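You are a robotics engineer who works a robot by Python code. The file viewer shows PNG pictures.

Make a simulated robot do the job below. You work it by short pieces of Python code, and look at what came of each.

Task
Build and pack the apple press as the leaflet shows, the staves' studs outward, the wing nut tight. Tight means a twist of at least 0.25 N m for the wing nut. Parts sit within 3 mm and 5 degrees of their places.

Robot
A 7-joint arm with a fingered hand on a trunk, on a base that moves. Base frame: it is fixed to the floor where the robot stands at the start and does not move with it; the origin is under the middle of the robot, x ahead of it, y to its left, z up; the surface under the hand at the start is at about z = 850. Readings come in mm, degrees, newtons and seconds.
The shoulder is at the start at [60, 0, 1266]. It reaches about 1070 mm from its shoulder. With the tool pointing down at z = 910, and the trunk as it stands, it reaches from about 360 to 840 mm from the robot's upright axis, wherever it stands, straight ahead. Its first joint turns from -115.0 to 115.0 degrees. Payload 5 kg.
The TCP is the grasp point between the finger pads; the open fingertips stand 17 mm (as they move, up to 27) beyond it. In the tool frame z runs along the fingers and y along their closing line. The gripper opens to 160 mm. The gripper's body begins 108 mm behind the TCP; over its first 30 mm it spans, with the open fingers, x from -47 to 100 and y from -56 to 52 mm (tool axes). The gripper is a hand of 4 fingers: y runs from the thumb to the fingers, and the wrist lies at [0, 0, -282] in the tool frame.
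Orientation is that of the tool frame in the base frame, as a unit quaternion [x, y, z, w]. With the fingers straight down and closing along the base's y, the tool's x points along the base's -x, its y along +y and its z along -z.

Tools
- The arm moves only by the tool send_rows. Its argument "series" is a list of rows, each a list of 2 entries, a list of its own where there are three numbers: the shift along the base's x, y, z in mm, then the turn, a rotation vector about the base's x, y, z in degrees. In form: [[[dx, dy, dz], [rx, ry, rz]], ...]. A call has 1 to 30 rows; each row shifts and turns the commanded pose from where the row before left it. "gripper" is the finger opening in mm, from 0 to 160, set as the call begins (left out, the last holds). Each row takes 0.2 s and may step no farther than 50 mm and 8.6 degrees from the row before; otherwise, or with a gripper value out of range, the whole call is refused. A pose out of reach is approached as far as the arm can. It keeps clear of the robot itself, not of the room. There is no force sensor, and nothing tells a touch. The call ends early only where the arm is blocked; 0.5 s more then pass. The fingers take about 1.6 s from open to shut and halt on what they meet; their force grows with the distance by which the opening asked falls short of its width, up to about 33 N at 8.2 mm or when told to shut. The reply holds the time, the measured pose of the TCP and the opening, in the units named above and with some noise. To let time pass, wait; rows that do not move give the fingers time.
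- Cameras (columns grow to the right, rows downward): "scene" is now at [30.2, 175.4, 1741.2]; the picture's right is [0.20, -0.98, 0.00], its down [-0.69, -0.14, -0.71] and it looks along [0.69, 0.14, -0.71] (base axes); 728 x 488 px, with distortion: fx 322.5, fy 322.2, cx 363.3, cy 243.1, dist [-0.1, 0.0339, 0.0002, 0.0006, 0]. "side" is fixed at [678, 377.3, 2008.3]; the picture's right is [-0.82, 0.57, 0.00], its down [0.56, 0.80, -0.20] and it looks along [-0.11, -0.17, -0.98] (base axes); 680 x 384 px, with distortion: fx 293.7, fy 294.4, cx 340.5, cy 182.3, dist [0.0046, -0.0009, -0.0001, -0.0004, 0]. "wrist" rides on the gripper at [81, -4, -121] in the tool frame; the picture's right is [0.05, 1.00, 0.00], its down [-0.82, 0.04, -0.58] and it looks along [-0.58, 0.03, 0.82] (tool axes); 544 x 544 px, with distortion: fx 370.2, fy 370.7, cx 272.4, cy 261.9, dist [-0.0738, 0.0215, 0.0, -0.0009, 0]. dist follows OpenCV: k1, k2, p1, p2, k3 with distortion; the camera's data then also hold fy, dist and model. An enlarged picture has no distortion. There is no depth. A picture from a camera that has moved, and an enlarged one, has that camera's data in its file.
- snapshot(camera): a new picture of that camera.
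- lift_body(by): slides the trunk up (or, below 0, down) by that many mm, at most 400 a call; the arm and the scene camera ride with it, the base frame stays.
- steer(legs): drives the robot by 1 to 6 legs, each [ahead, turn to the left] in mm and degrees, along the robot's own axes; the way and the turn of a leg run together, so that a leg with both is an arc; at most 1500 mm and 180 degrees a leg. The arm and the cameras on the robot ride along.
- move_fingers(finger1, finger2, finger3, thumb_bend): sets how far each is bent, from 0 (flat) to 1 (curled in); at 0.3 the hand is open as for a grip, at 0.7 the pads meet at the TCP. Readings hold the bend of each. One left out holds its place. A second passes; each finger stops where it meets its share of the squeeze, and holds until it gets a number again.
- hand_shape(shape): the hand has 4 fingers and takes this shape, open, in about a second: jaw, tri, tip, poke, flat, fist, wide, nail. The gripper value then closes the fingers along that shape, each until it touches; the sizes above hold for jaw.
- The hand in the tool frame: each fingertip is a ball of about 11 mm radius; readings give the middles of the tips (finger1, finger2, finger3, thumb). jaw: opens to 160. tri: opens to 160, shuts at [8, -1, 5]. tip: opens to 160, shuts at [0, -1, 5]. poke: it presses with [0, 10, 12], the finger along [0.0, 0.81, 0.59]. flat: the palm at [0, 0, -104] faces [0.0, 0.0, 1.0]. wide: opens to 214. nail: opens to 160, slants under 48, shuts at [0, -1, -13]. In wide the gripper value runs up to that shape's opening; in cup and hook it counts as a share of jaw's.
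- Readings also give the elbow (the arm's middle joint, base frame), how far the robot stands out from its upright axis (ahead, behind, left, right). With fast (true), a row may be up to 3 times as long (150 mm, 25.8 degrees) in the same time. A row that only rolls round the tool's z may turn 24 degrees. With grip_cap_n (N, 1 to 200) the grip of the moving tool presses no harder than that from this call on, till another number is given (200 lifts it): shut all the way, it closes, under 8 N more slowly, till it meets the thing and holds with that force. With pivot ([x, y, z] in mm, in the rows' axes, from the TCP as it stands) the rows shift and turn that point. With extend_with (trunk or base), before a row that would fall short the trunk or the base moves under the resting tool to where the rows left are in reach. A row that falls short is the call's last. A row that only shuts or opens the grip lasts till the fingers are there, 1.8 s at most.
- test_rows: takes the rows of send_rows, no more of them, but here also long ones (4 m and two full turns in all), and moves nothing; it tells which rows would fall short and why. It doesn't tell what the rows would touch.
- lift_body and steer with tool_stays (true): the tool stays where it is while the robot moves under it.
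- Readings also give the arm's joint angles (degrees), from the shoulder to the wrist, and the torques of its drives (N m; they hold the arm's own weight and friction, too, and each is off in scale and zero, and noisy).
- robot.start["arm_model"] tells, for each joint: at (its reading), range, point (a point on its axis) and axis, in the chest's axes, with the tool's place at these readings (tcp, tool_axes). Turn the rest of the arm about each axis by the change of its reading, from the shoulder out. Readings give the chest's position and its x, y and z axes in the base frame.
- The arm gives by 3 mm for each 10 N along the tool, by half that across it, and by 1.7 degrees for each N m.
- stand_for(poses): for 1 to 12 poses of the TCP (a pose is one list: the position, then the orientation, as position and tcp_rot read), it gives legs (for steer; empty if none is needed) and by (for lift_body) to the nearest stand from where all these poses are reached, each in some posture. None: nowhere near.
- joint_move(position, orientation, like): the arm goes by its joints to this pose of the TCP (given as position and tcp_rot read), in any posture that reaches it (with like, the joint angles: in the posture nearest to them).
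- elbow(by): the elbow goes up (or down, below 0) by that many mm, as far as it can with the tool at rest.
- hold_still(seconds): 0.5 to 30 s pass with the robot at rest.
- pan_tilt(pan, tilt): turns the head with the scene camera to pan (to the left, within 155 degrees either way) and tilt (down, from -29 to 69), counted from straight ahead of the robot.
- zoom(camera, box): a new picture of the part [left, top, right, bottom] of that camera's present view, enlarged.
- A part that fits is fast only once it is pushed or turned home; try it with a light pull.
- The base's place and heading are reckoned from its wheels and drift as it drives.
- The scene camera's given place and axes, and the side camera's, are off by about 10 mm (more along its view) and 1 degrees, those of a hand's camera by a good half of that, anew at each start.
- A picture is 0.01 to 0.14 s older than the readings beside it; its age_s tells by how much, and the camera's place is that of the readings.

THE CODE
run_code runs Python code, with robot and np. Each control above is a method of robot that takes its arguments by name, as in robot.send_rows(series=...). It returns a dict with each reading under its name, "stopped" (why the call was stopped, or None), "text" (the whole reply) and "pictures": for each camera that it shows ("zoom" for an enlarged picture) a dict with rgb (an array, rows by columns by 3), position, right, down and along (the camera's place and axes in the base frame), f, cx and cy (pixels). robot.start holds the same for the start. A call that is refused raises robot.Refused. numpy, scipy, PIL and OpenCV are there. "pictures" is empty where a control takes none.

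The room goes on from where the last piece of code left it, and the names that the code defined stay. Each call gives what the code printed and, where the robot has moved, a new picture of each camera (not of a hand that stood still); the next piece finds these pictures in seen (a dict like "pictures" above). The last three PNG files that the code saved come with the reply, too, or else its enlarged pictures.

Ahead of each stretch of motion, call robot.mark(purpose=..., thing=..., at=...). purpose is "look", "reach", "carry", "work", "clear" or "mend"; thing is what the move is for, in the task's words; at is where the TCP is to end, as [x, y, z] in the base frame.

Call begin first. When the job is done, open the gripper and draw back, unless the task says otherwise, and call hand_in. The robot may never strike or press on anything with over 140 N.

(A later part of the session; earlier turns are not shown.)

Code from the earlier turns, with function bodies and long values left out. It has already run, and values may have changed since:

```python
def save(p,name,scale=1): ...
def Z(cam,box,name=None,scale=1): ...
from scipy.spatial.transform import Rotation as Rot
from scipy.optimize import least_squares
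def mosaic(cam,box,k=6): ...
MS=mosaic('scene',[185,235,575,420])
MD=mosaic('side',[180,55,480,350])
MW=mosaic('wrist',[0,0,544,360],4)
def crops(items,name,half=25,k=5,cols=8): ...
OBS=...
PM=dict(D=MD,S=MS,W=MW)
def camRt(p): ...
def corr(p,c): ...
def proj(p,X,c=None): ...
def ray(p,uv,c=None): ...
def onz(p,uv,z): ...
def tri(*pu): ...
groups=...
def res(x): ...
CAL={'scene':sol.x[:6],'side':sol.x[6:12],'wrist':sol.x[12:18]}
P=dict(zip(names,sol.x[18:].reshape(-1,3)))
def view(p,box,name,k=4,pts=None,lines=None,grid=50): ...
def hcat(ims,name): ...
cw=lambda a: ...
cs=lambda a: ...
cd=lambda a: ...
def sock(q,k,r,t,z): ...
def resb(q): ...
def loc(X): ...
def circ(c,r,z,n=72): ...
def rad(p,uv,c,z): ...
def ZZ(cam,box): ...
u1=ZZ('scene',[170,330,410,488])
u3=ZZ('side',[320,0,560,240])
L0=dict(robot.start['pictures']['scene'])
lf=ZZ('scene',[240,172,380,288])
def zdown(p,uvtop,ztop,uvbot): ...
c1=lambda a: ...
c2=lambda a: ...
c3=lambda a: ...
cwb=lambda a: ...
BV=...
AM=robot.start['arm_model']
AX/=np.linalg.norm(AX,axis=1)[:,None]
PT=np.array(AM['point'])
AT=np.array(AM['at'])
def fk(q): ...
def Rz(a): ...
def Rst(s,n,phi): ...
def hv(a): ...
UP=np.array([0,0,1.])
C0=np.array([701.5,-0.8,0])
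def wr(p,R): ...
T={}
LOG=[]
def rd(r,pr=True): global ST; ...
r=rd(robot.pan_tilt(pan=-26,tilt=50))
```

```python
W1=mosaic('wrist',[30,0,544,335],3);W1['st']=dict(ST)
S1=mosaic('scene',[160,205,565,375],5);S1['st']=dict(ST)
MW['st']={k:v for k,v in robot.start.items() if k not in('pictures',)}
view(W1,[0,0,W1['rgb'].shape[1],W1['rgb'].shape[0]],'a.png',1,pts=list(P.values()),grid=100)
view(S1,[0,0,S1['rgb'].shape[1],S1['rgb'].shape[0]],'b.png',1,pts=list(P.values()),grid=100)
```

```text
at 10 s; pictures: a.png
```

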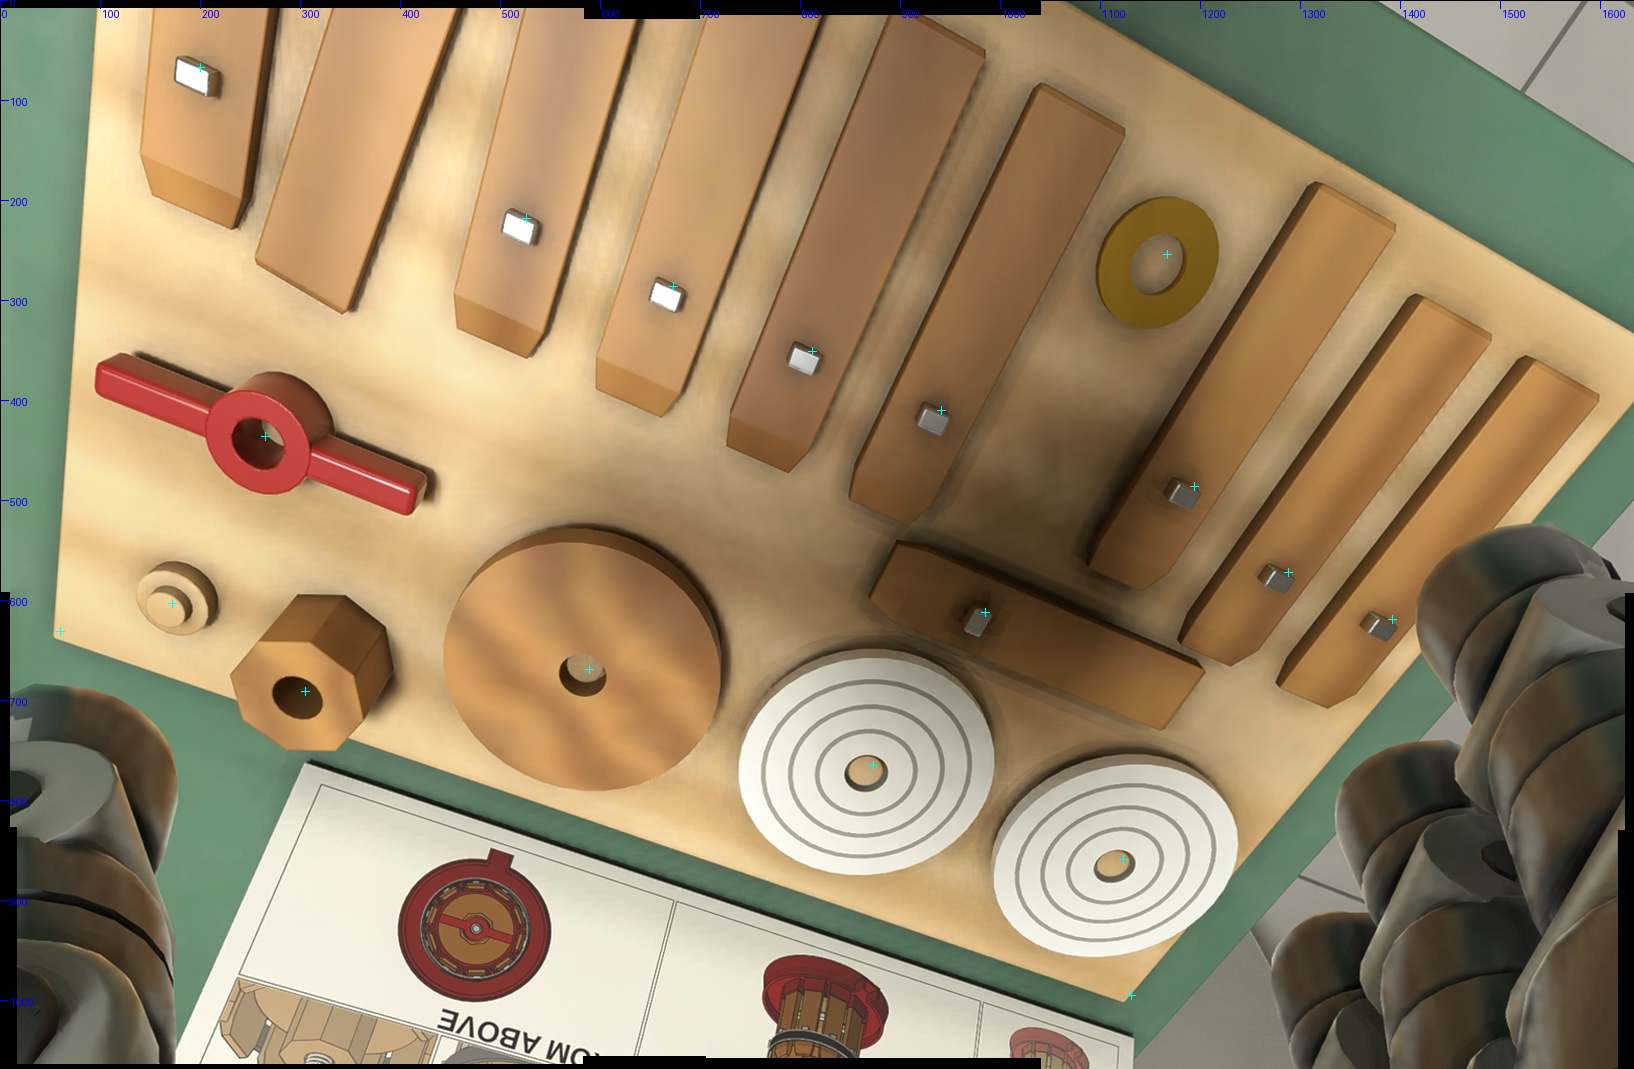

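```python
from scipy.sparse import lil_matrix
V={}  # name -> dict(p, ep, obs)
for c,p in PM.items(): V[c]=dict(p=p,ep=0,obs={n:o[c] for n,o in OBS.items() if c in o})
V['W1']=dict(p=W1,ep=1,obs=dict(s0=(192,76),s2=(519,226),s3=(666,295),s4=(804,359),s5=(933,419),s6=(1185,495),s7=(1279,580),s8=(1383,628),s9=(977,622),washer=(1158,263),nut=(258,443),peg=(166,609),block=(297,697),plate=(582,675),matR=(866,773),matL=(1115,865),LBfr=(54,637),LBfl=(1125,1001)))
crops([(n,W1,uv) for n,uv in V['W1']['obs'].items()],'a.png',half=32,k=3,cols=9)
print(S1['rgb'].shape)
view(S1,[0,150,1000,800],'b.png',1.9,pts=list(P.values()),grid=50)
view(S1,[1400,0,2100,700],'c.png',1.5,pts=list(P.values()),grid=50)
```

```text
(895, 2133, 3)
at 10 s; pictures: a.png, b.png, c.png
```

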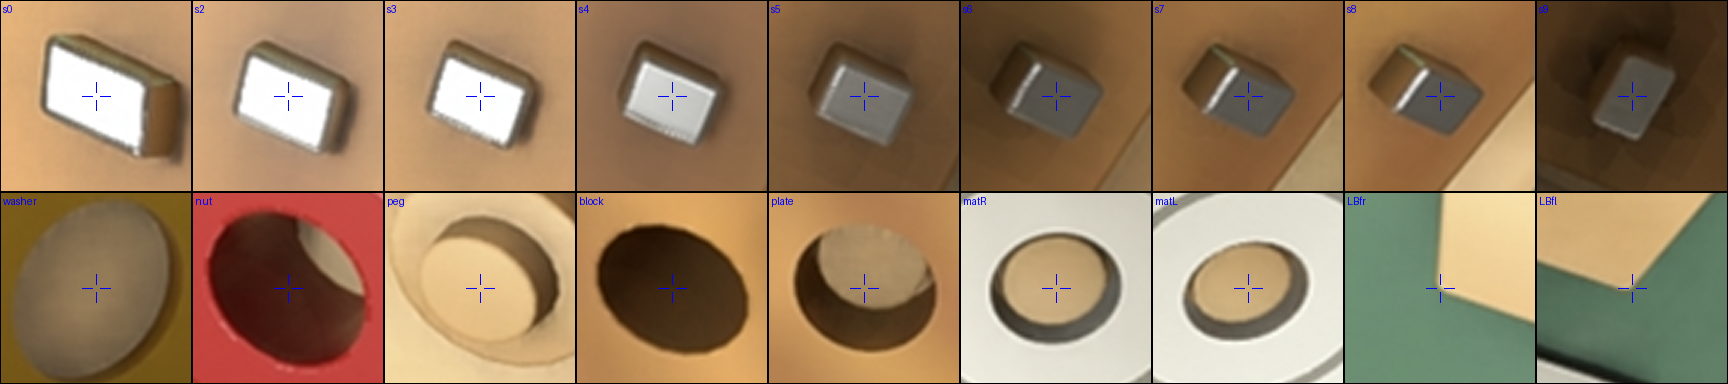

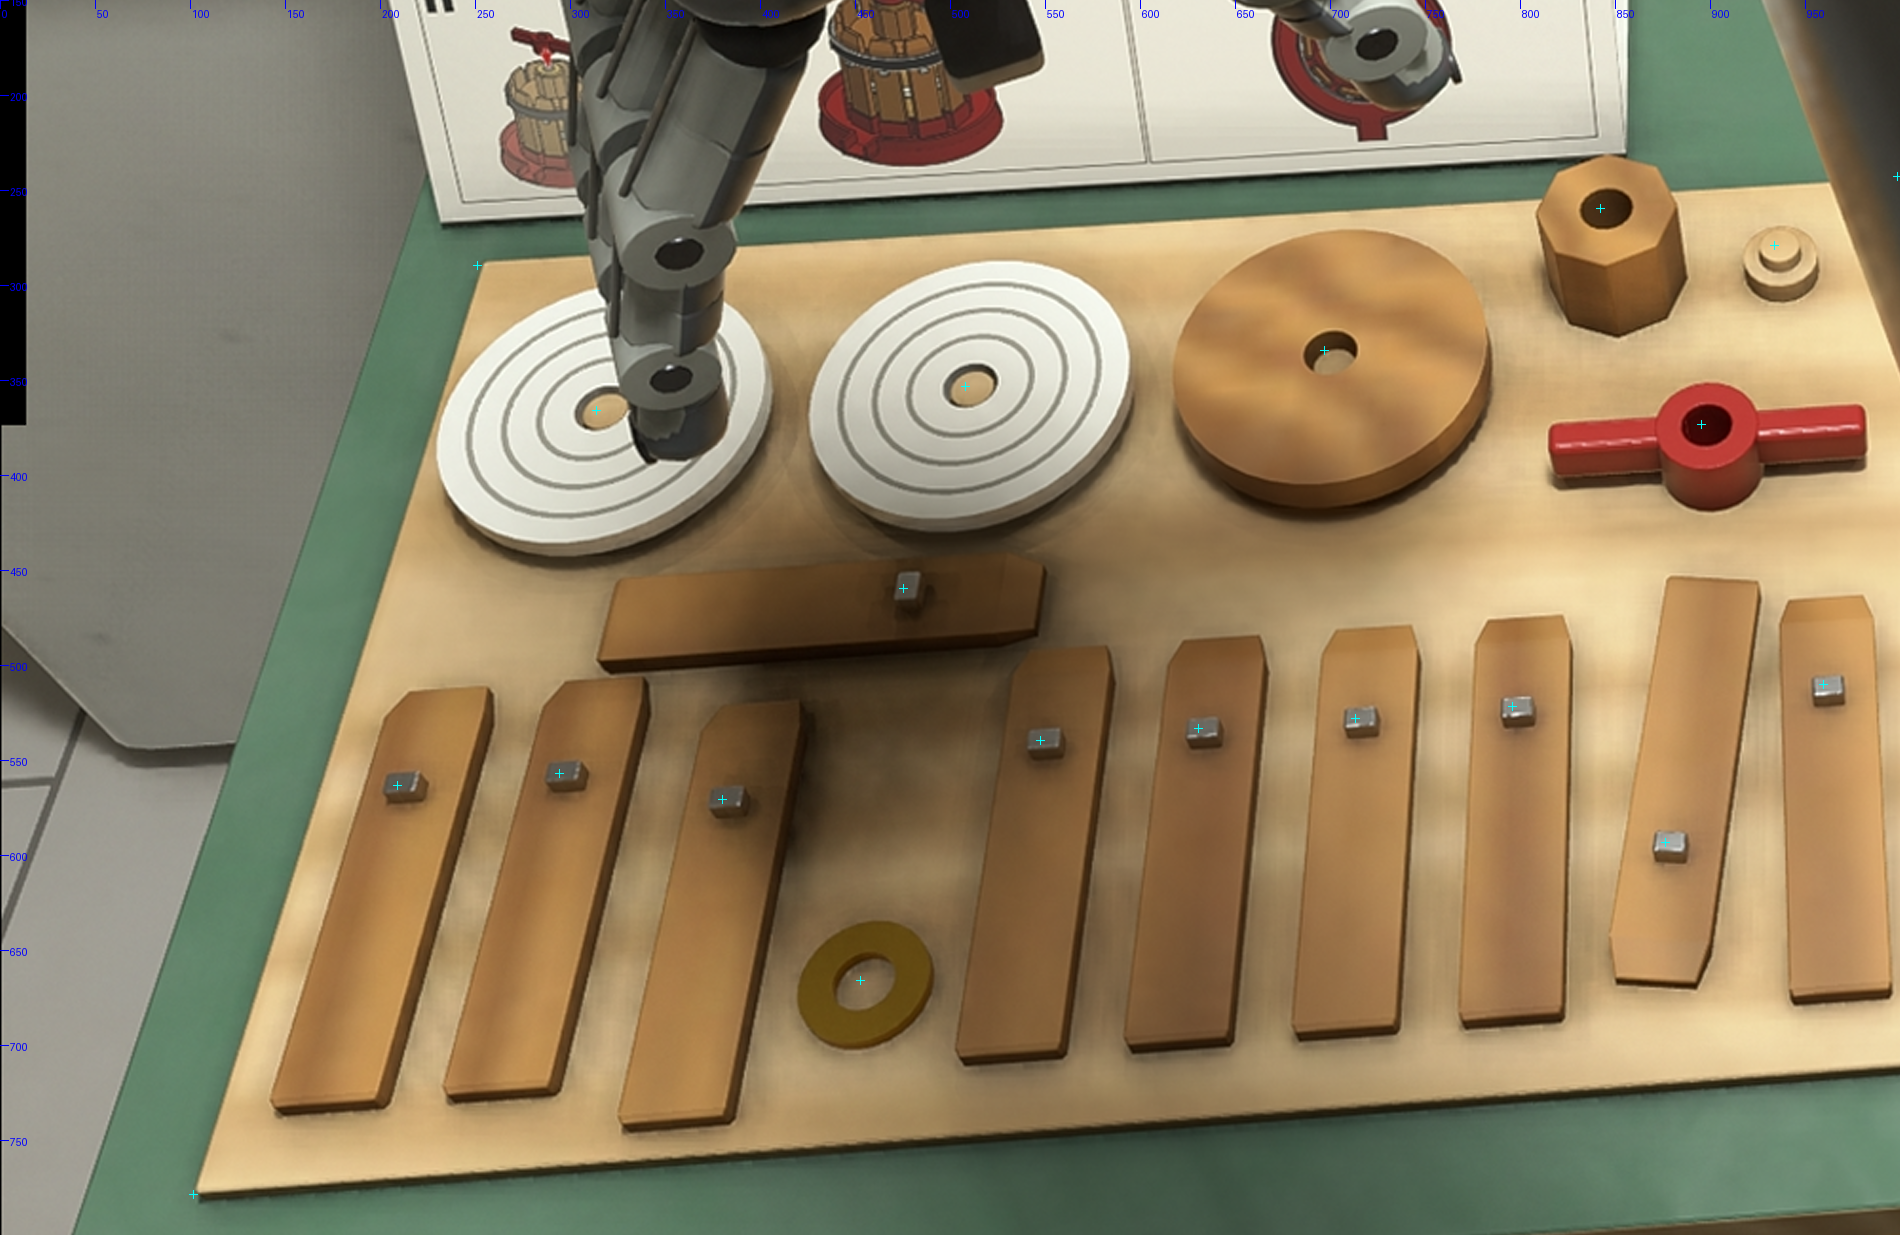

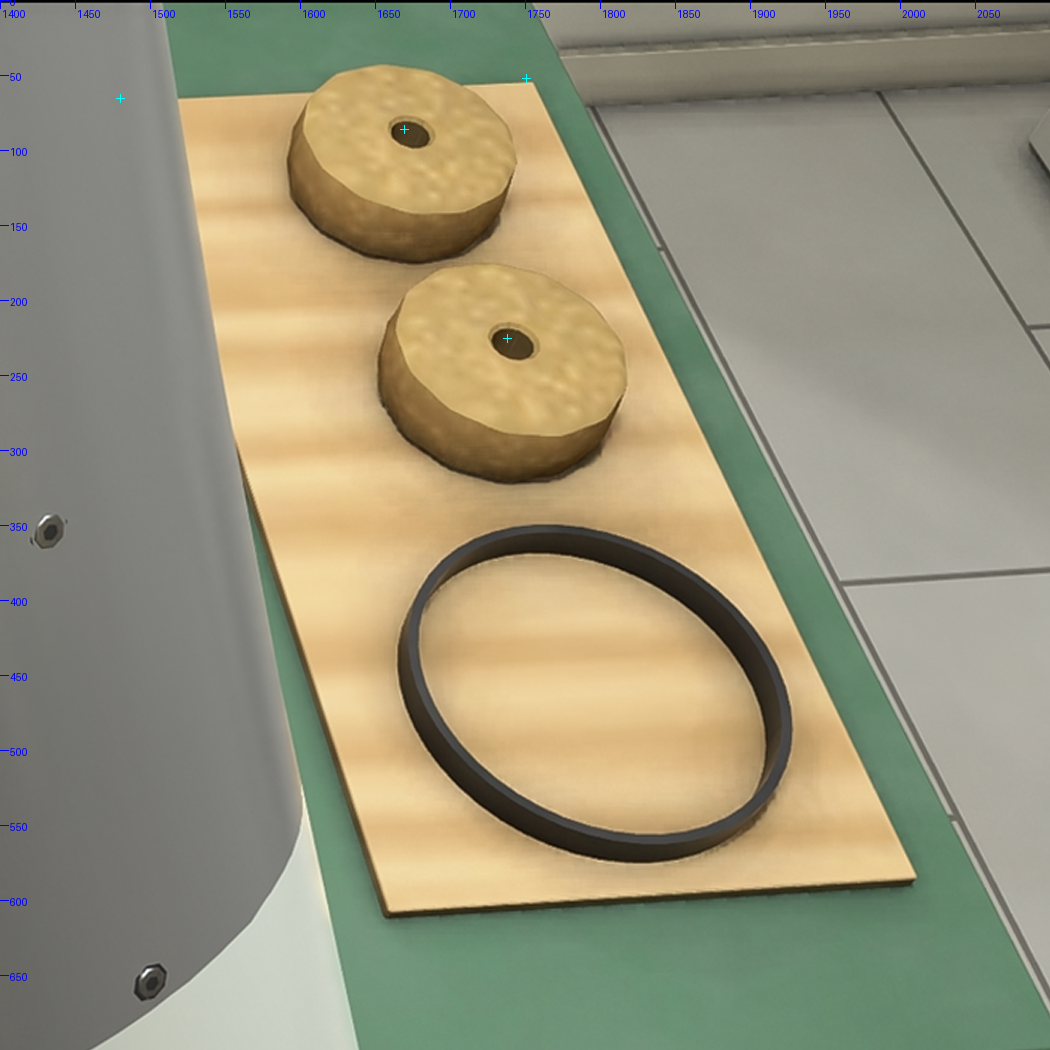

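```python
o=dict(LBfl=(484,262),LBnl=(196,1192),matR=(970,385),plate=(1330,351),block=(1606,208),peg=(1779,244),nut=(1706,425),s9=(908,586),s8=(404,783),s7=(566,772),s6=(728,797),s5=(1046,739),s4=(1204,728),s3=(1361,717),s2=(1518,706),s1=(1670,842),s0=(1828,685),washer=(864,980))
o={k:(v[0]/1.9,150+v[1]/1.9) for k,v in o.items()}
o.update({k:(1400+v[0]/1.5,v[1]/1.5) for k,v in dict(RBfr=(533,82),RBnr=(916,878),RBnl=(386,911),cakeF=(410,134),cakeN=(513,344)).items()})
V['S1']=dict(p=S1,ep=1,obs=o)
V['D']['obs']['RBnr']=(692,96);V['S']['obs']['RBnl']=(2050,1041)
V['W1']['obs'].update(washer=(1157.5,263.5),matL=(1114.3,865.7),plate=(582.5,675),LBfr=(53,637),s0=(191,76))
V['D']['ep']=1  # the side camera is fixed: its offset takes up the drift
groups[0]+=['RBnr','RBnl']
TOOLP={}
def BA(pr=True,sp=0.4,sr=0.08):
    global CAL,P,DR
    vn=list(V);nm=sorted({n for v in V.values() for n in v['obs']})
    for n in nm:
        if n not in P: P[n]=tri(*[(v['p'],v['obs'][n]) for v in V.values() if n in v['obs']])
    ix={n:i for i,n in enumerate(nm)};nv=len(vn);cams=['scene','side','wrist']
    D=[(camRt(V[k]['p']),V[k]['p'],np.array([ix[n] for n in V[k]['obs']]),np.array(list(V[k]['obs'].values()),float),V[k]['ep'],V[k].get('s',0.7)) for k in vn]
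    def parts(x):
        C=x[:18].reshape(3,6);dr=x[18:21];E=x[21:21+6*nv].reshape(-1,6);X=x[21+6*nv:].reshape(-1,3);out=[]
        for ((R,t),p,ii,uv,ep,s),e in zip(D,E):
            c=C[cams.index(p['cam'])]+e
            Rc=R@Rot.from_rotvec(np.radians(c[3:])).as_matrix();tc=t+R@c[:3]
            if ep==0: Q=Rz(dr[2]);Rc=Q@Rc;tc=Q@tc+[dr[0],dr[1],0]
            Y=(X[ii]-tc)@Rc;out.append(np.c_[p['cx']+p['f']*Y[:,0]/Y[:,2],p['cy']+p['f']*Y[:,1]/Y[:,2]]-uv)
        return C,dr,E,X,out
    def res(x):
        C,dr,E,X,out=parts(x)
        r=[(o/d[5]).ravel() for o,d in zip(out,D)]
        r.append((C/(np.array([[1],[1.3],[.55]])*[6,6,10,.6,.6,.6])).ravel());r.append(dr/[6,6,.6]);r.append((E/np.array([sp]*3+[sr]*3)).ravel())
        for g in groups:
            z=X[[ix[n] for n in g if n in ix],2];r.append((z-z.mean())/0.1)
        return np.concatenate(r)
    x0=np.r_[np.concatenate([CAL[c] for c in cams]),globals().get('DR',np.zeros(3)),np.zeros(6*nv),np.concatenate([P[n] for n in nm])]
    s=least_squares(res,x0,loss='soft_l1',f_scale=2)
    C,DR,E,X,out=parts(s.x);CAL={c:C[i].copy() for i,c in enumerate(cams)};P.update({n:X[ix[n]].copy() for n in nm})
    sd=np.sqrt(np.diag(np.linalg.inv(s.jac.T@s.jac)))
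    if pr:
        print('CAL',CAL,'drift',DR,'\n sd wrist',sd[12:18],'sd tip',sd[21+6*nv+3*ix['tip']:][:3],'sd mat',sd[21+6*nv+3*ix['matR']:][:3])
        for k,o,e in zip(vn,out,E): 
            j=np.argmax((o**2).sum(1));print(' ',k,'rms %.2f'%np.sqrt((o**2).mean()),'worst',list(V[k]['obs'])[j],o[j],'e',e)
    for k,e in zip(vn,E): V[k]['e']=e
BA()
for n in ['LBfr','Tnl','tip','matR','matL','plate','cakeF','cakeN','s0','s8']: print(n,P[n])
```

```text
CAL {'scene': array([-5.68, -6.3 , 21.04,  0.14, -0.28, -0.63]), 'side': array([-0.45,  0.09, -7.09,  0.49,  0.18,  0.03]), 'wrist': array([ 0.09, -1.06, -1.31, -0.08,  0.09,  0.39])} drift [ 0.37 -0.91 -0.15] 
 sd wrist [2.24 2.67 4.84 0.11 0.15 0.2 ] sd tip [5.14 3.65 5.26] sd mat [4.58 3.47 6.11]
  D rms 0.32 worst cakeN [-0.11  0.79] e [-0.    0.   -0.01  0.    0.    0.  ]
  S rms 0.35 worst cakeN [0.45 1.15] e [-0.04  0.03  0.02 -0.01 -0.01  0.01]
  W rms 0.27 worst s2 [-0.34 -0.59] e [-0.04  0.13 -0.15 -0.03  0.02  0.01]
  W1 rms 0.34 worst s9 [ 0.28 -0.91] e [ 0.04 -0.14  0.14  0.03 -0.01  0.01]
  S1 rms 0.43 worst RBnl [1.31 0.58] e [ 0.02 -0.06  0.01  0.01  0.01 -0.02]
LBfr [704.38 233.45 860.13]
Tnl [332.86 762.35 851.16]
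tip [ 701.53   -1.18 1046.4 ]
matR [621.34 546.24 879.1 ]
matL [620.13 665.89 879.09]
plate [622.58 426.72 885.7 ]
cakeF [ 782.34 -247.32  898.84]
cakeN [ 654.33 -252.99  898.86]
s0 [491.51 264.66 876.93]
s8 [486.62 695.53 876.93]
at 10 s; pictures: none, as the robot has not moved
```

```python
def pose(st=None):
    st=st or ST;return np.array(st['position'],float),Rot.from_quat(st['tcp_rot']).as_matrix()
def sync():
    global CMD
    CMD=pose()
def slerp(A,B,u): return Rot.from_rotvec(Rot.from_matrix(B@A.T).as_rotvec()*u).as_matrix()@A
def ang(A,B): return np.degrees(Rot.from_matrix(B@A.T).magnitude())
def path(wps,start=None,w=8.0,acc=14.):
    # wps: (pos,R,speed mm/row,blend mm); gives the poses of the rows on a rounded path
    p0,R0=start or CMD;K=[(np.array(p0,float),R0,0,0)]
    for a in wps:
        a=tuple(a)+(45,0)[len(a)-2:];K.append((np.array(a[0],float),K[-1][1] if a[1] is None else a[1],a[2],a[3]))
    def lin(i,u): return K[i][0]+(K[i+1][0]-K[i][0])*u,slerp(K[i][1],K[i+1][1],u)
    L=[max(np.linalg.norm(K[i+1][0]-K[i][0]),ang(K[i][1],K[i+1][1])*2,1e-6) for i in range(len(K)-1)]
    S=[(K[0][0],K[0][1],K[1][2])]
    for i in range(len(L)):
        ua=min(K[i][3]/L[i],.5);ub=1-(min(K[i+1][3]/L[i],.5) if i+1<len(L) else 0)
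        for u in np.linspace(ua,ub,max(2,int(L[i]/1.5)+2))[1:]: S.append(lin(i,u)+(K[i+1][2],))
        if i+1<len(L) and K[i+1][3]>0:
            A=lin(i,ub);B=lin(i+1,min(K[i+1][3]/L[i+1],.5));M=K[i+1]
            for u in np.linspace(0,1,40)[1:]:
                S.append(((1-u)**2*A[0]+2*u*(1-u)*M[0]+u*u*B[0],slerp(slerp(A[1],M[1],u),slerp(M[1],B[1],u),u),M[2]*(1-u)+K[i+2][2]*u))
    dp=np.array([np.linalg.norm(b[0]-a[0]) for a,b in zip(S,S[1:])]);da=np.array([ang(a[1],b[1]) for a,b in zip(S,S[1:])])
    ds=np.maximum(np.maximum(dp,da*45/w),1e-9);v=np.array([min(48,s[2]*d/max(q,1e-9)) for s,d,q in zip(S[1:],ds,dp)])
    v=np.minimum(v,45);v[0]=min(v[0],8);v[-1]=min(v[-1],6)
    for i in range(1,len(v)): v[i]=min(v[i],np.sqrt(v[i-1]**2+2*acc*ds[i]))
    for i in range(len(v)-2,-1,-1): v[i]=min(v[i],np.sqrt(v[i+1]**2+2*acc*ds[i]))
    t=np.r_[0,np.cumsum(ds/v)];n=max(1,int(np.ceil(t[-1]-1e-6)));out=[]
    for tt in np.linspace(0,t[-1],n+1)[1:]:
        i=min(np.searchsorted(t,tt,side='right')-1,len(ds)-1);u=(tt-t[i])/(t[i+1]-t[i])
        out.append((S[i][0]+(S[i+1][0]-S[i][0])*u,slerp(S[i][1],S[i+1][1],u)))
    return out
def torows(ps,start=None):
    p,R=start or CMD;rows=[]
    for q,Q in ps:
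        rows.append([[round(float(a),3) for a in q-p],[round(float(a),4) for a in np.degrees(Rot.from_matrix(Q@R.T).as_rotvec())]]);p,R=q,Q
    return rows
def run(ps,pr=True,**kw):
    global CMD
    n=int(np.ceil(len(ps)/30));r=None
    for ch in np.array_split(np.arange(len(ps)),n):
        sub=[ps[i] for i in ch];r=robot.send_rows(series=torows(sub),**kw);rd(r,False);CMD=sub[-1];kw.pop('gripper',None)
        if r['stopped']: print('STOPPED',r['text']);sync();break
    p,R=pose()
    if pr: rd(r);LOG.pop();print(' rows',len(ps),'err',p-CMD[0],np.degrees(Rot.from_matrix(R@CMD[1].T).as_rotvec()))
    return r
def go(*wps,**kw): return run(path(wps),**kw)
def test(*wps,start=None):
    ps=path(wps,start=start)
    if start is not None: ps=[start]+ps
    if len(ps)>30: ps=[ps[i] for i in np.linspace(0,len(ps)-1,30).round().astype(int)]
    r=robot.test_rows(series=torows(ps));print(r['text'])
def grip(g,n=1,**kw): return run([CMD]*n,gripper=float(g),**kw)
def mark(purpose,thing,at): robot.mark(purpose=purpose,thing=thing,at=[round(float(a),1) for a in at])
def Rlean(az,tilt): return Rst(hv(az),UP,tilt)   # the hand leans toward az, camera on the low side
sync()
Rm=Rlean(215,30);pm=P['matR']-[0,0,3.8]
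pre=pm-Rm[:,2]*110
test((pre,Rm))
mark('reach','first mat',pre)
rd(robot.hand_shape(shape='tip'))
go((pre,Rm),gripper=124.)
```

```text
every row is in reach
fingertips at the last pose, as now bent (base frame): [[506.0, 575.0, 952.0], [528.0, 590.0, 967.0], [549.0, 605.0, 982.0], [631.0, 440.0, 968.0]]
t 10.7 stop None pos [495.3, 444.2, 1138.3] rot [-0.186, 0.983, 0.0, 0.001] gap 159.9 tip 
 tips [[29.6, 120.3, -11.1], [-0.4, 90.6, 5.7], [-29.9, 120.7, -10.5], [0.2, -92.9, 3.9]] bend [0.04, 0.3, 0.04, 0.28] 
 q [-6.2, 20.8, 10.8, 104.5, -22.2, 64.5, -88.5] tau [-0.81, -21.35, 0.78, -11.97, 0.24, -0.09, 0.05] trunk [23.4, 113.6, 1266.0]
t 12.8 stop None pos [577.8, 516.5, 970.1] rot [-0.291, 0.922, 0.077, 0.245] gap 124.2 tip 
 tips [[29.9, 122.2, -12.6], [0.0, 71.9, 6.9], [-30.3, 124.6, -15.5], [-0.3, -74.2, 4.3]] bend [0.02, 0.39, 0.01, 0.39] 
 q [-20.9, 38.3, -4.9, 114.5, -21.4, -3.0, -62.5] tau [-1.33, -25.6, -1.52, -8.95, 0.33, -0.91, 0.14] trunk [23.3, 113.7, 1266.0]
 rows 7 err [ 1.51  1.81 -0.46] [-0.17  0.18  0.02]
at 13 s; pictures: scene, wrist, side
```

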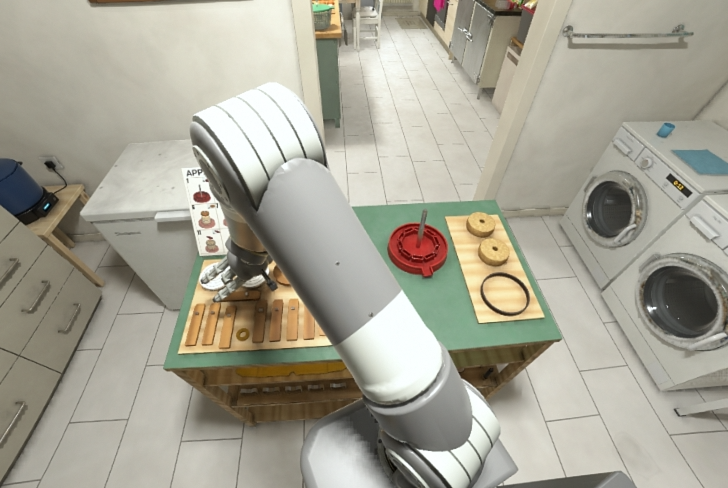

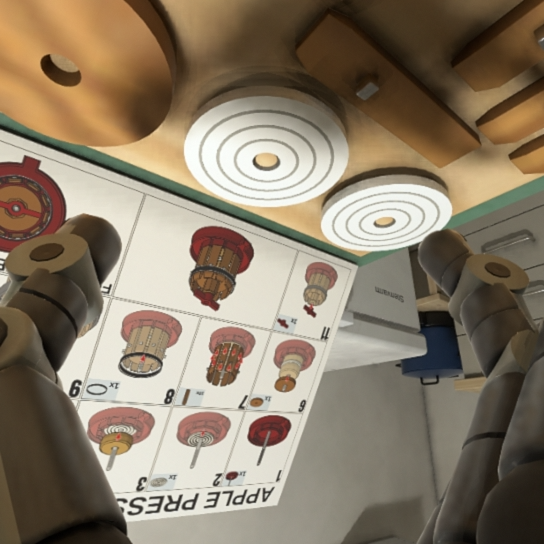

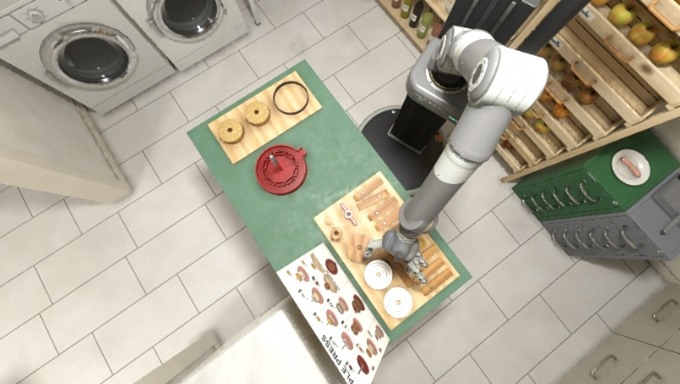

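```python
W2=mosaic('wrist',[0,0,544,310],3);W2['st']=dict(ST)
def full(p,name,k=1,**kw): return view(p,[0,0,p['rgb'].shape[1],p['rgb'].shape[0]],name,k,grid=100,**kw)
full(W2,'a.png',pts=list(P.values()))
print({n:proj(W2,P[n]).round(1) for n in ['matR','matL','plate','s9','LBfl','s6','s7']})
S2=ZZ('scene',[360,195,490,285]);save(S2,'b.png',2);print(proj(S2,P['tip'])*2,proj(S2,P['RBfl'])*2)
```

```text
{'matR': array([848. , 534.8]), 'matL': array([1206.1,  716.6]), 'plate': array([209.4, 245.9]), 's9': array([1156.4,  312.4]), 'LBfl': array([1132.6,  817.7]), 's6': array([1746.6,  137.3]), 's7': array([1770.2,  367. ])}
[723.32 163.11] [934.26 234.59]
at 13 s; pictures: a.png, b.png
```

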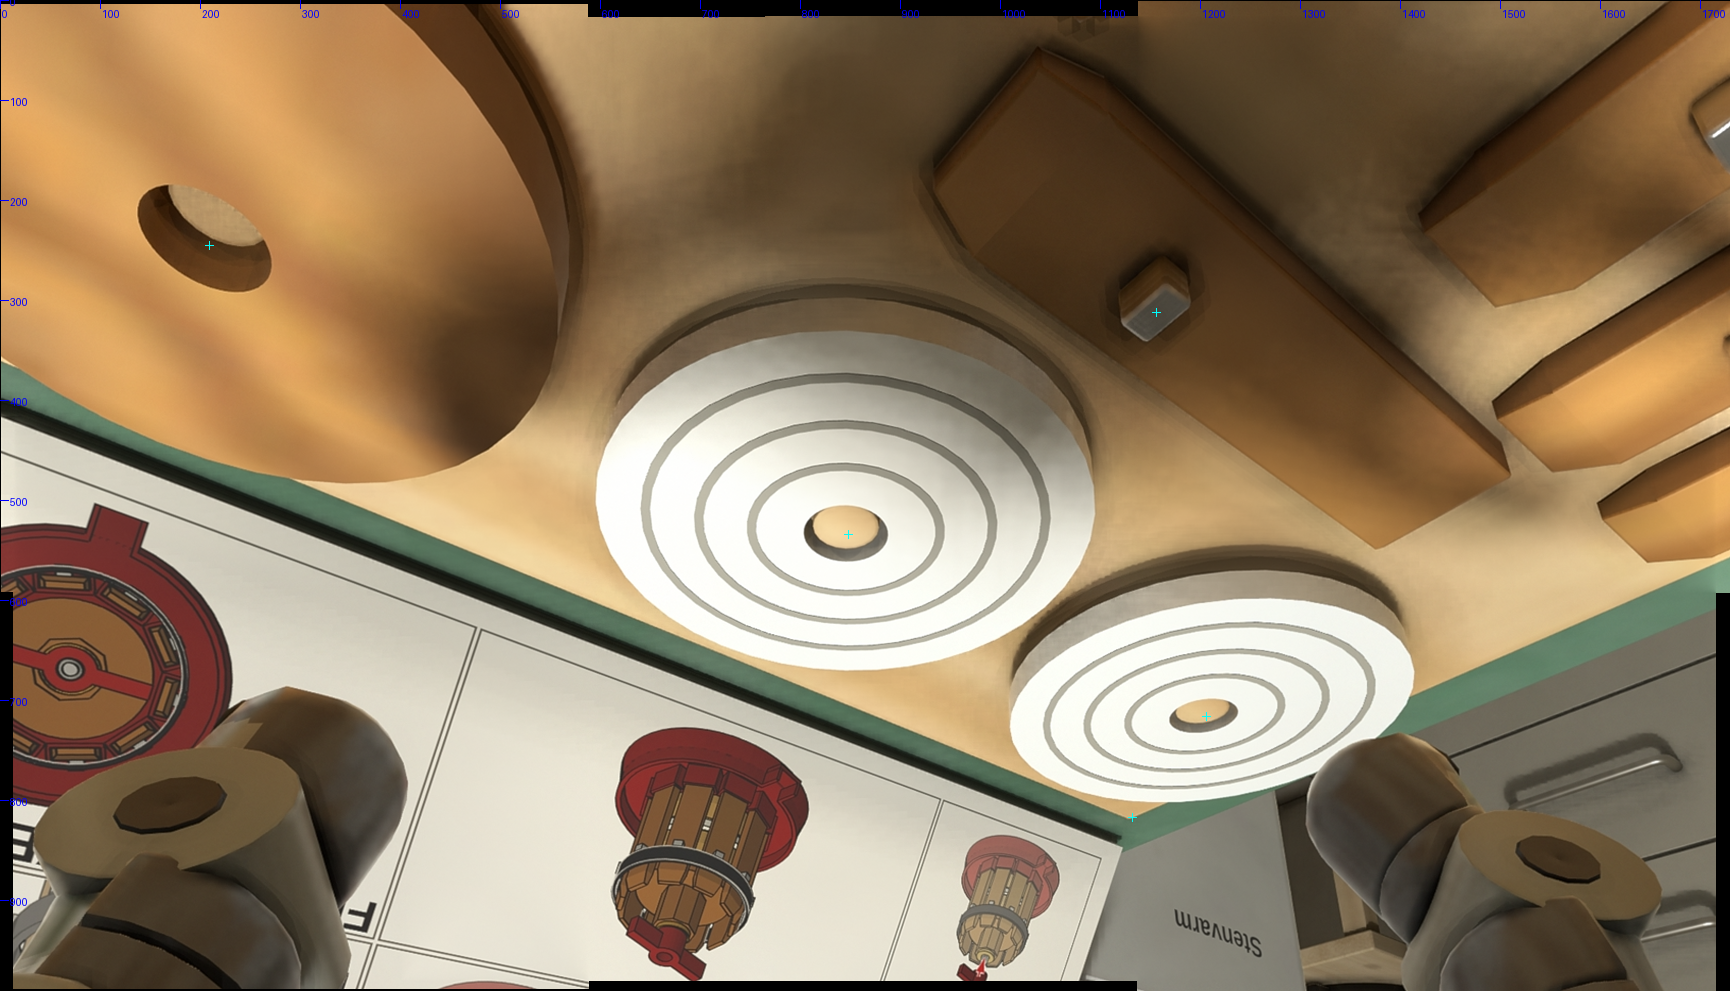

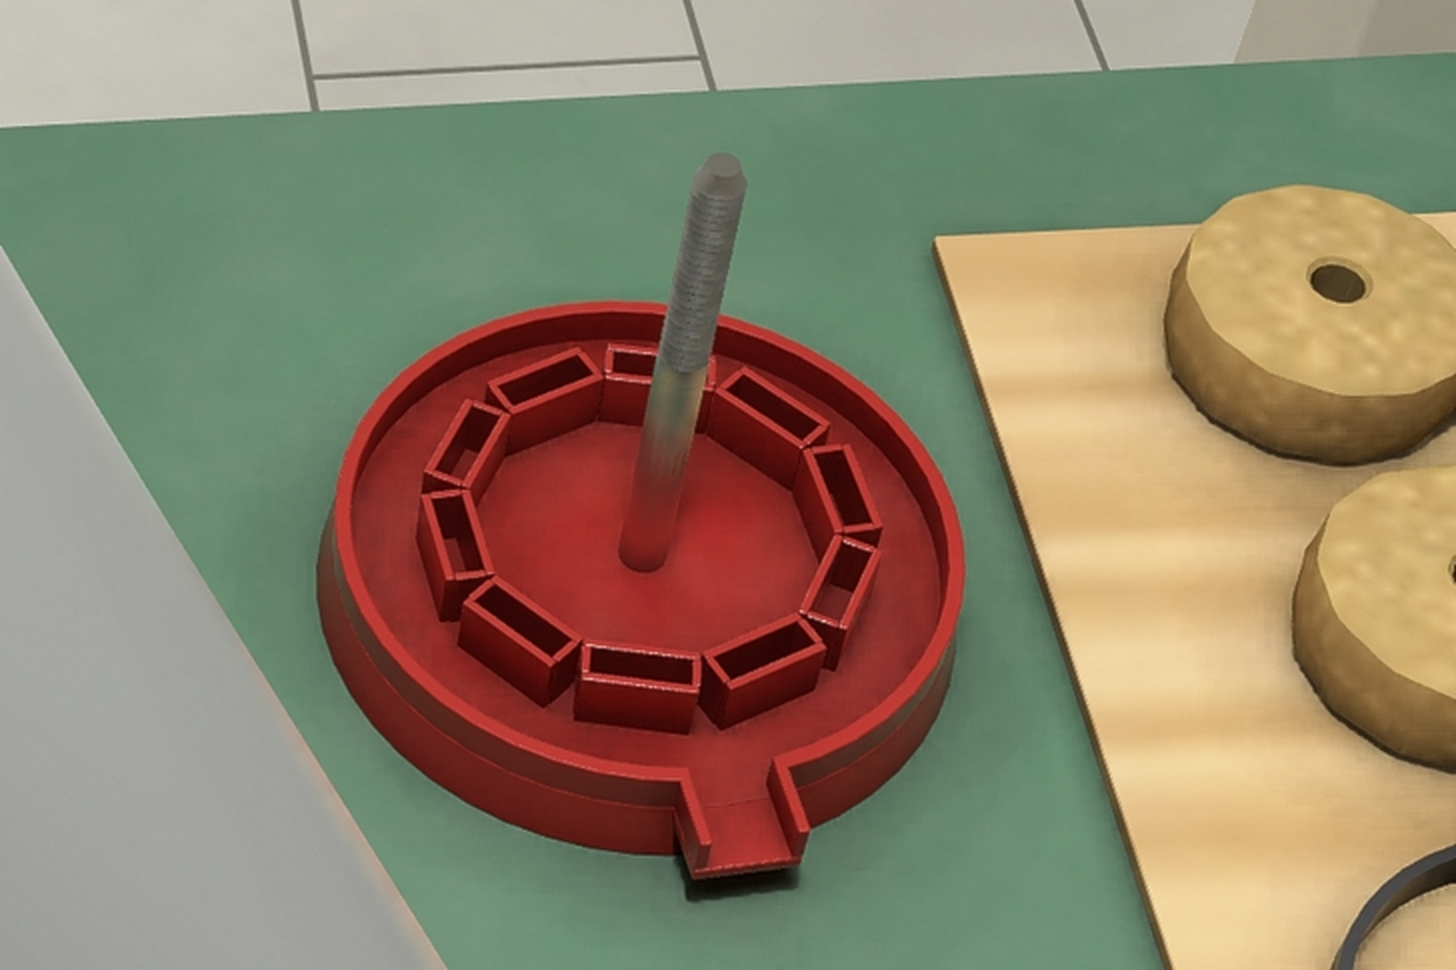

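```python
from scipy.ndimage import map_coordinates,gaussian_filter1d
def edges(p,X,T,w=8,smin=4,pol=0):
    # X: 3D edge points, T: their tangents; gives edge pixels, normals, mask
    u=proj(p,X);t=proj(p,X+0.3*T)-u;t/=np.linalg.norm(t,axis=1)[:,None]+1e-9;n=np.c_[t[:,1],-t[:,0]]
    s=np.arange(-w-3,w+3.01,.25);im=p.setdefault('f32',p['rgb'].astype(np.float32));pr=0
    for o in(-1.5,0,1.5):
        Q=u[:,None]+n[:,None]*s[None,:,None]+o*t[:,None]
        pr=pr+np.stack([map_coordinates(im[...,c],[Q[...,1],Q[...,0]],order=1,mode='nearest') for c in range(3)],-1)/3
    g3=gaussian_filter1d(pr,3.2,axis=1,order=1)*4;g=np.linalg.norm(g3,axis=2)
    if pol: g=g*(np.sign(g3.sum(2))==pol)
    g[:,np.abs(s)>w]=0;j=np.argmax(g*np.exp(-(s/(1.6*w))**2),1);ii=np.arange(len(u));j=np.clip(j,1,len(s)-2)
    a,b,c=g[ii,j-1],g[ii,j],g[ii,j+1];d=s[j]+.25*np.clip(.5*(a-c)/np.minimum(a-2*b+c,-1e-6),-1,1)
    H,W=im.shape[:2];ok=(b>smin)&(np.abs(d)<w-.3)&(u[:,0]>w)&(u[:,0]<W-w)&(u[:,1]>w)&(u[:,1]<H-w)
    return u+n*d[:,None],n,ok
def fitm(views,model,q0,ws=(10,5,3),sig=None,smin=4,pr=False):
    # model(q,p)->(X,T); robust edge fit over several pictures
    q=np.array(q0,float)
    for w in ws:
        E=[edges(p,*model(q,p),w=w,smin=smin) for p in views]
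        def res(x):
            r=[(((proj(p,model(x,p)[0])-e)*n).sum(1))[ok] for p,(e,n,ok) in zip(views,E)]
            if sig is not None: r.append((x-q0)/sig)
            return np.concatenate(r)
        s=least_squares(res,q,loss='cauchy',f_scale=max(.5,w/6));q=s.x
    if pr: print('  fit',q,'n',len(s.fun),'med',np.median(np.abs(s.fun)).round(2),'inl',(np.abs(s.fun)<1).mean().round(2))
    return q
def circm(z,a0=0,a1=360,n=90):
    a=np.radians(np.linspace(a0,a1,n,endpoint=False))
    return lambda q,p:(np.c_[q[0]+q[2]*np.cos(a),q[1]+q[2]*np.sin(a),np.full(n,z)],np.c_[-np.sin(a),np.cos(a),0*a])
def cobs(p,n,r,ws=(10,5,3),c=None):
    c=P[n] if c is None else c
    q=fitm([p],circm(P[n][2]),[c[0],c[1],r],ws,pr=True);return tuple(proj(p,np.array([q[0],q[1],P[n][2]])))
V['W2']=dict(p=W2,ep=1,s=1.,obs=dict(matR=cobs(W2,'matR',8.6,(6,3)),matL=cobs(W2,'matL',8.6,(5,3)),plate=cobs(W2,'plate',8.6),s9=(1155.5,311),LBfl=(1131,818.5)))
print(V['W2']['obs'])
V['S2']=dict(p=S2,ep=1,obs=dict(tip=(724/2,165/2),RBfl=(935/2,237/2),cakeF=(1337/2,283/2)))
BA()
for n in ['LBfr','Tnl','tip','matR','matL','plate','cakeF','cakeN','s0','s8']: print(n,P[n])
def t2b(v,st=None):
    p,R=pose(st);return p+np.asarray(v,float)@R.T
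def sil(p,c,r=11):
    t=corr(p,CAL[p['cam']])[1];d=c-t;D=np.linalg.norm(d);d/=D;a=np.cross(d,[0.1,0.2,1]);a/=np.linalg.norm(a);b=np.cross(d,a);u=np.linspace(0,2*np.pi,61)[:,None]
    return c-d*r*r/D+r*np.sqrt(1-(r/D)**2)*(a*np.cos(u)+b*np.sin(u))
L=[sil(W2,t2b(f)) for f in ST['fingertips']]
hcat([view(W2,[150,640,470,960],None,2.5,lines=L),view(W2,[1250,680,1570,990],None,2.5,lines=L)],'a.png')
```

```text
fit [621.44 545.62   8.9 ] n 90 med 0.07 inl 1.0
  fit [620.37 664.84   8.86] n 90 med 0.05 inl 1.0
  fit [621.91 426.11   8.91] n 90 med 0.09 inl 1.0
{'matR': (np.float64(845.3903312013144), np.float64(533.8789982042163)), 'matL': (np.float64(1202.9021685495377), np.float64(715.7086805468388)), 'plate': (np.float64(205.63804185368497), np.float64(240.4579818942185)), 's9': (1155.5, 311), 'LBfl': (1131, 818.5)}
CAL {'scene': array([-5.64, -5.89, 21.7 ,  0.14, -0.26, -0.61]), 'side': array([-1.16, -0.14, -6.03,  0.5 ,  0.21,  0.08]), 'wrist': array([-0.1 , -1.45, -0.76, -0.05,  0.09,  0.41])} drift [ 0.19 -0.89 -0.18] 
 sd wrist [2.05 1.44 1.53 0.1  0.13 0.15] sd tip [1.74 2.97 1.9 ] sd mat [1.37 2.35 1.87]
  D rms 0.32 worst cakeN [-0.12  0.78] e [-0.   -0.   -0.01  0.    0.    0.  ]
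  S rms 0.36 worst cakeN [0.43 1.16] e [-0.03  0.04  0.03 -0.02 -0.02  0.  ]
  W rms 0.27 worst s2 [-0.36 -0.57] e [-0.03  0.13 -0.16 -0.04  0.01  0.01]
  W1 rms 0.32 worst s9 [ 0.44 -0.9 ] e [-0.03 -0.14  0.13  0.02 -0.05  0.04]
  S1 rms 0.43 worst RBnl [1.33 0.58] e [ 0.02 -0.05  0.01  0.    0.02 -0.  ]
  W2 rms 0.38 worst matL [0.75 0.41] e [ 0.06 -0.    0.03  0.02  0.05 -0.04]
  S2 rms 0.15 worst cakeF [0.28 0.01] e [-0.01 -0.02 -0.02  0.02  0.   -0.01]
LBfr [704.06 232.93 859.49]
Tnl [333.15 762.1  850.52]
tip [ 701.07   -1.65 1045.7 ]
matR [621.49 545.78 878.28]
matL [620.39 665.32 878.26]
plate [622.61 426.25 884.62]
cakeF [ 781.56 -247.64  898.18]
cakeN [ 653.6  -253.27  898.2 ]
s0 [491.31 264.32 876.3 ]
s8 [486.81 695.11 876.3 ]
at 13 s; pictures: a.png
```

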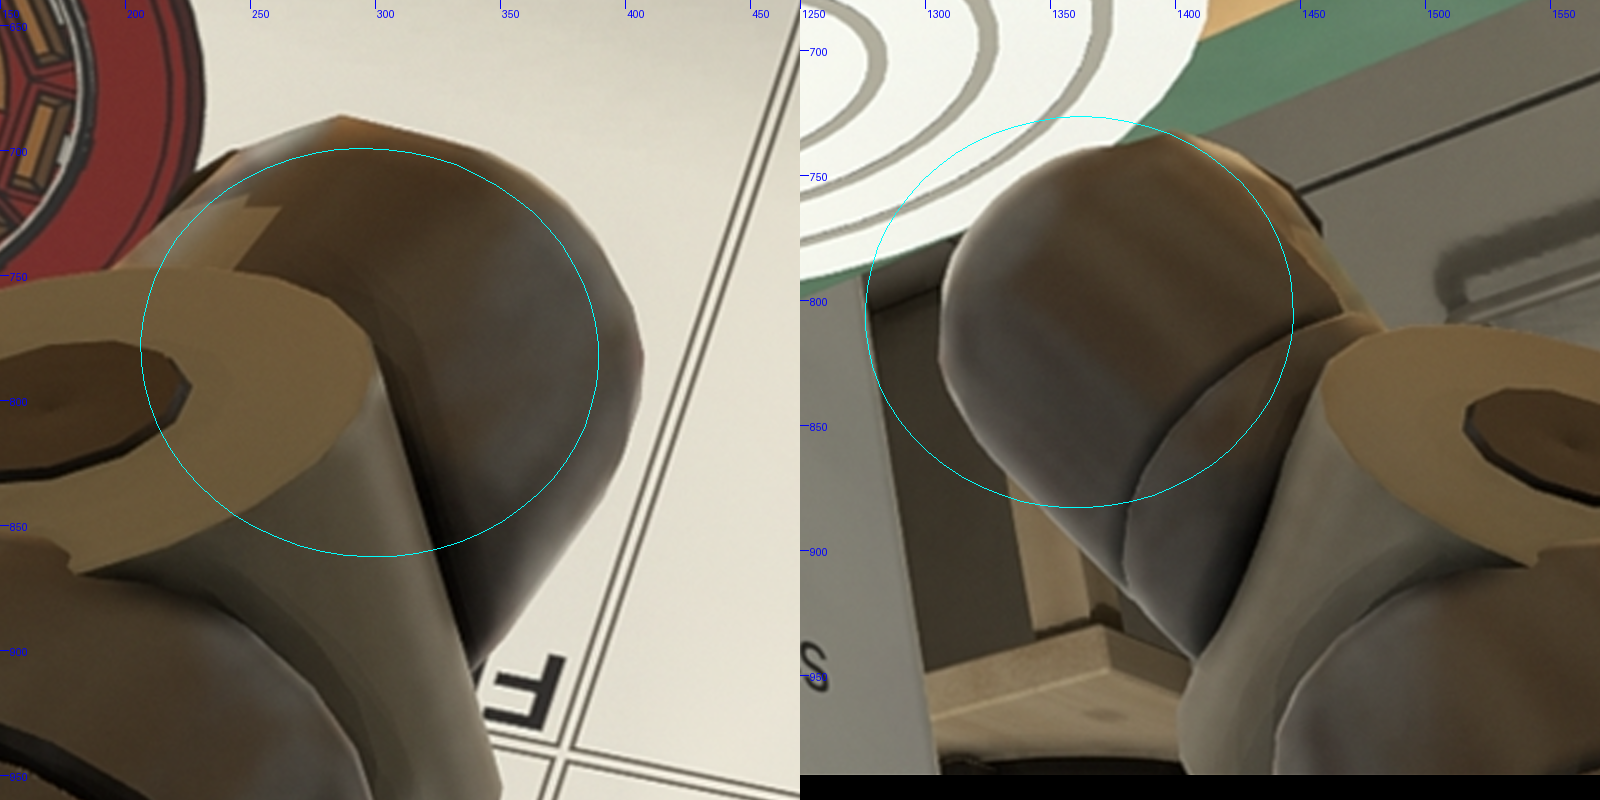

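```python
def tdist(p,uv,c,cal=None):
    t,d=ray(p,uv,cal);v=c-t;return np.linalg.norm(v-d*(v@d))
TIPOBS=[(W2,(407,783),(1305.5,822),[0,-74.2,4.3],[0,72,6.3]),(MW,(366.5,1045),(1908.5,1090),[0,-92,4.2],[0,90.3,6.2])]
for p,a,b,ct,cf in TIPOBS: print(tdist(p,a,t2b(ct,p['st'])),tdist(p,b,t2b(cf,p['st'])))
for p in (MW,W1,W2):
    pp,R=pose(p['st']);Rc,t=camRt(p);print((t-pp)@R,np.degrees(Rot.from_matrix(R.T@Rc).as_rotvec()))
```

```text
13.31531350784617 7.589873592473443
13.096141674913166 9.108273930218136
[  80.94   -3.5  -121.64] [-28.24 -26.77  84.03]
[  81.16   -4.62 -122.76] [-28.1  -26.57  84.1 ]
[  82.48   -2.47 -122.93] [-28.25 -26.79  84.16]
at 13 s; pictures: none, as the robot has not moved
```

```python
PAIRS=[]
def pair(p,st):
    pp,R=pose(st);Rc,t=camRt(p);PAIRS.append(((t-pp)@R,R.T@Rc))
for p in (MW,W1,W2): pair(p,p['st'])
def nom():
    t=np.mean([a for a,b in PAIRS],0);R=Rot.from_matrix(np.array([b for a,b in PAIRS])).mean().as_matrix()
    return np.clip(t,[80.5,-4.5,-121.5],[81.5,-3.5,-120.5]),R
def hand(p=None):
    p=p or WP;Rc,t=camRt(p);tn,Rn=nom();R=Rc@Rn.T;return t-R@tn,R
def h2b(v,p=None):
    t,R=hand(p);return t+np.asarray(v,float)@R.T
WP=W2
def run(ps,pr=True,**kw):
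    global CMD,WP
    n=int(np.ceil(len(ps)/30));r=None
    for ch in np.array_split(np.arange(len(ps)),n):
        sub=[ps[i] for i in ch];r=robot.send_rows(series=torows(sub),**kw);rd(r,False);CMD=sub[-1];kw.pop('gripper',None)
        if r['stopped']: print('STOPPED',r['text']);sync();break
    WP=dict(r['pictures'].get('wrist') or robot.snapshot(camera='wrist')['pictures']['wrist']);WP['cam']='wrist';pair(WP,ST)
    p,R=hand()
    if pr: rd(r);LOG.pop();print(' rows',len(ps),'hand',p,'err',p-CMD[0],np.degrees(Rot.from_matrix(R@CMD[1].T).as_rotvec()))
    return r
print(hand()[0]-CMD[0],np.degrees(Rot.from_matrix(hand()[1]@CMD[1].T).as_rotvec()))
for p,a,b,ct,cf in TIPOBS: print(tdist(p,a,h2b(ct,p)),tdist(p,b,h2b(cf,p)))
r=robot.snapshot(camera='wrist');print(r.keys());print(r['position'],r['pictures']['wrist']['position'],W2['position'],r['time'])
print('mat bottom',zdown(W2,(845,331),P['matR'][2],(845,297)))
print('stave9 thick',[zdown(W2,(1509,476),z,(1503,443)) for z in (868,)])
```

```text
[-0.25  1.76  0.47] [-0.09  0.15 -0.04]
13.032218411056709 9.023275964583727
12.912158784138658 8.96529996885572
dict_keys(['stopped', 'text', 'taken', 'pictures'])
Traceback (most recent call last):
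  File "code22", line 25, in <module>
    r=robot.snapshot(camera='wrist');print(r.keys());print(r['position'],r['pictures']['wrist']['position'],W2['position'],r['time'])
                                                           ~^^^^^^^^^^^^
KeyError: 'position'
at 13 s; pictures: none, as the robot has not moved
```

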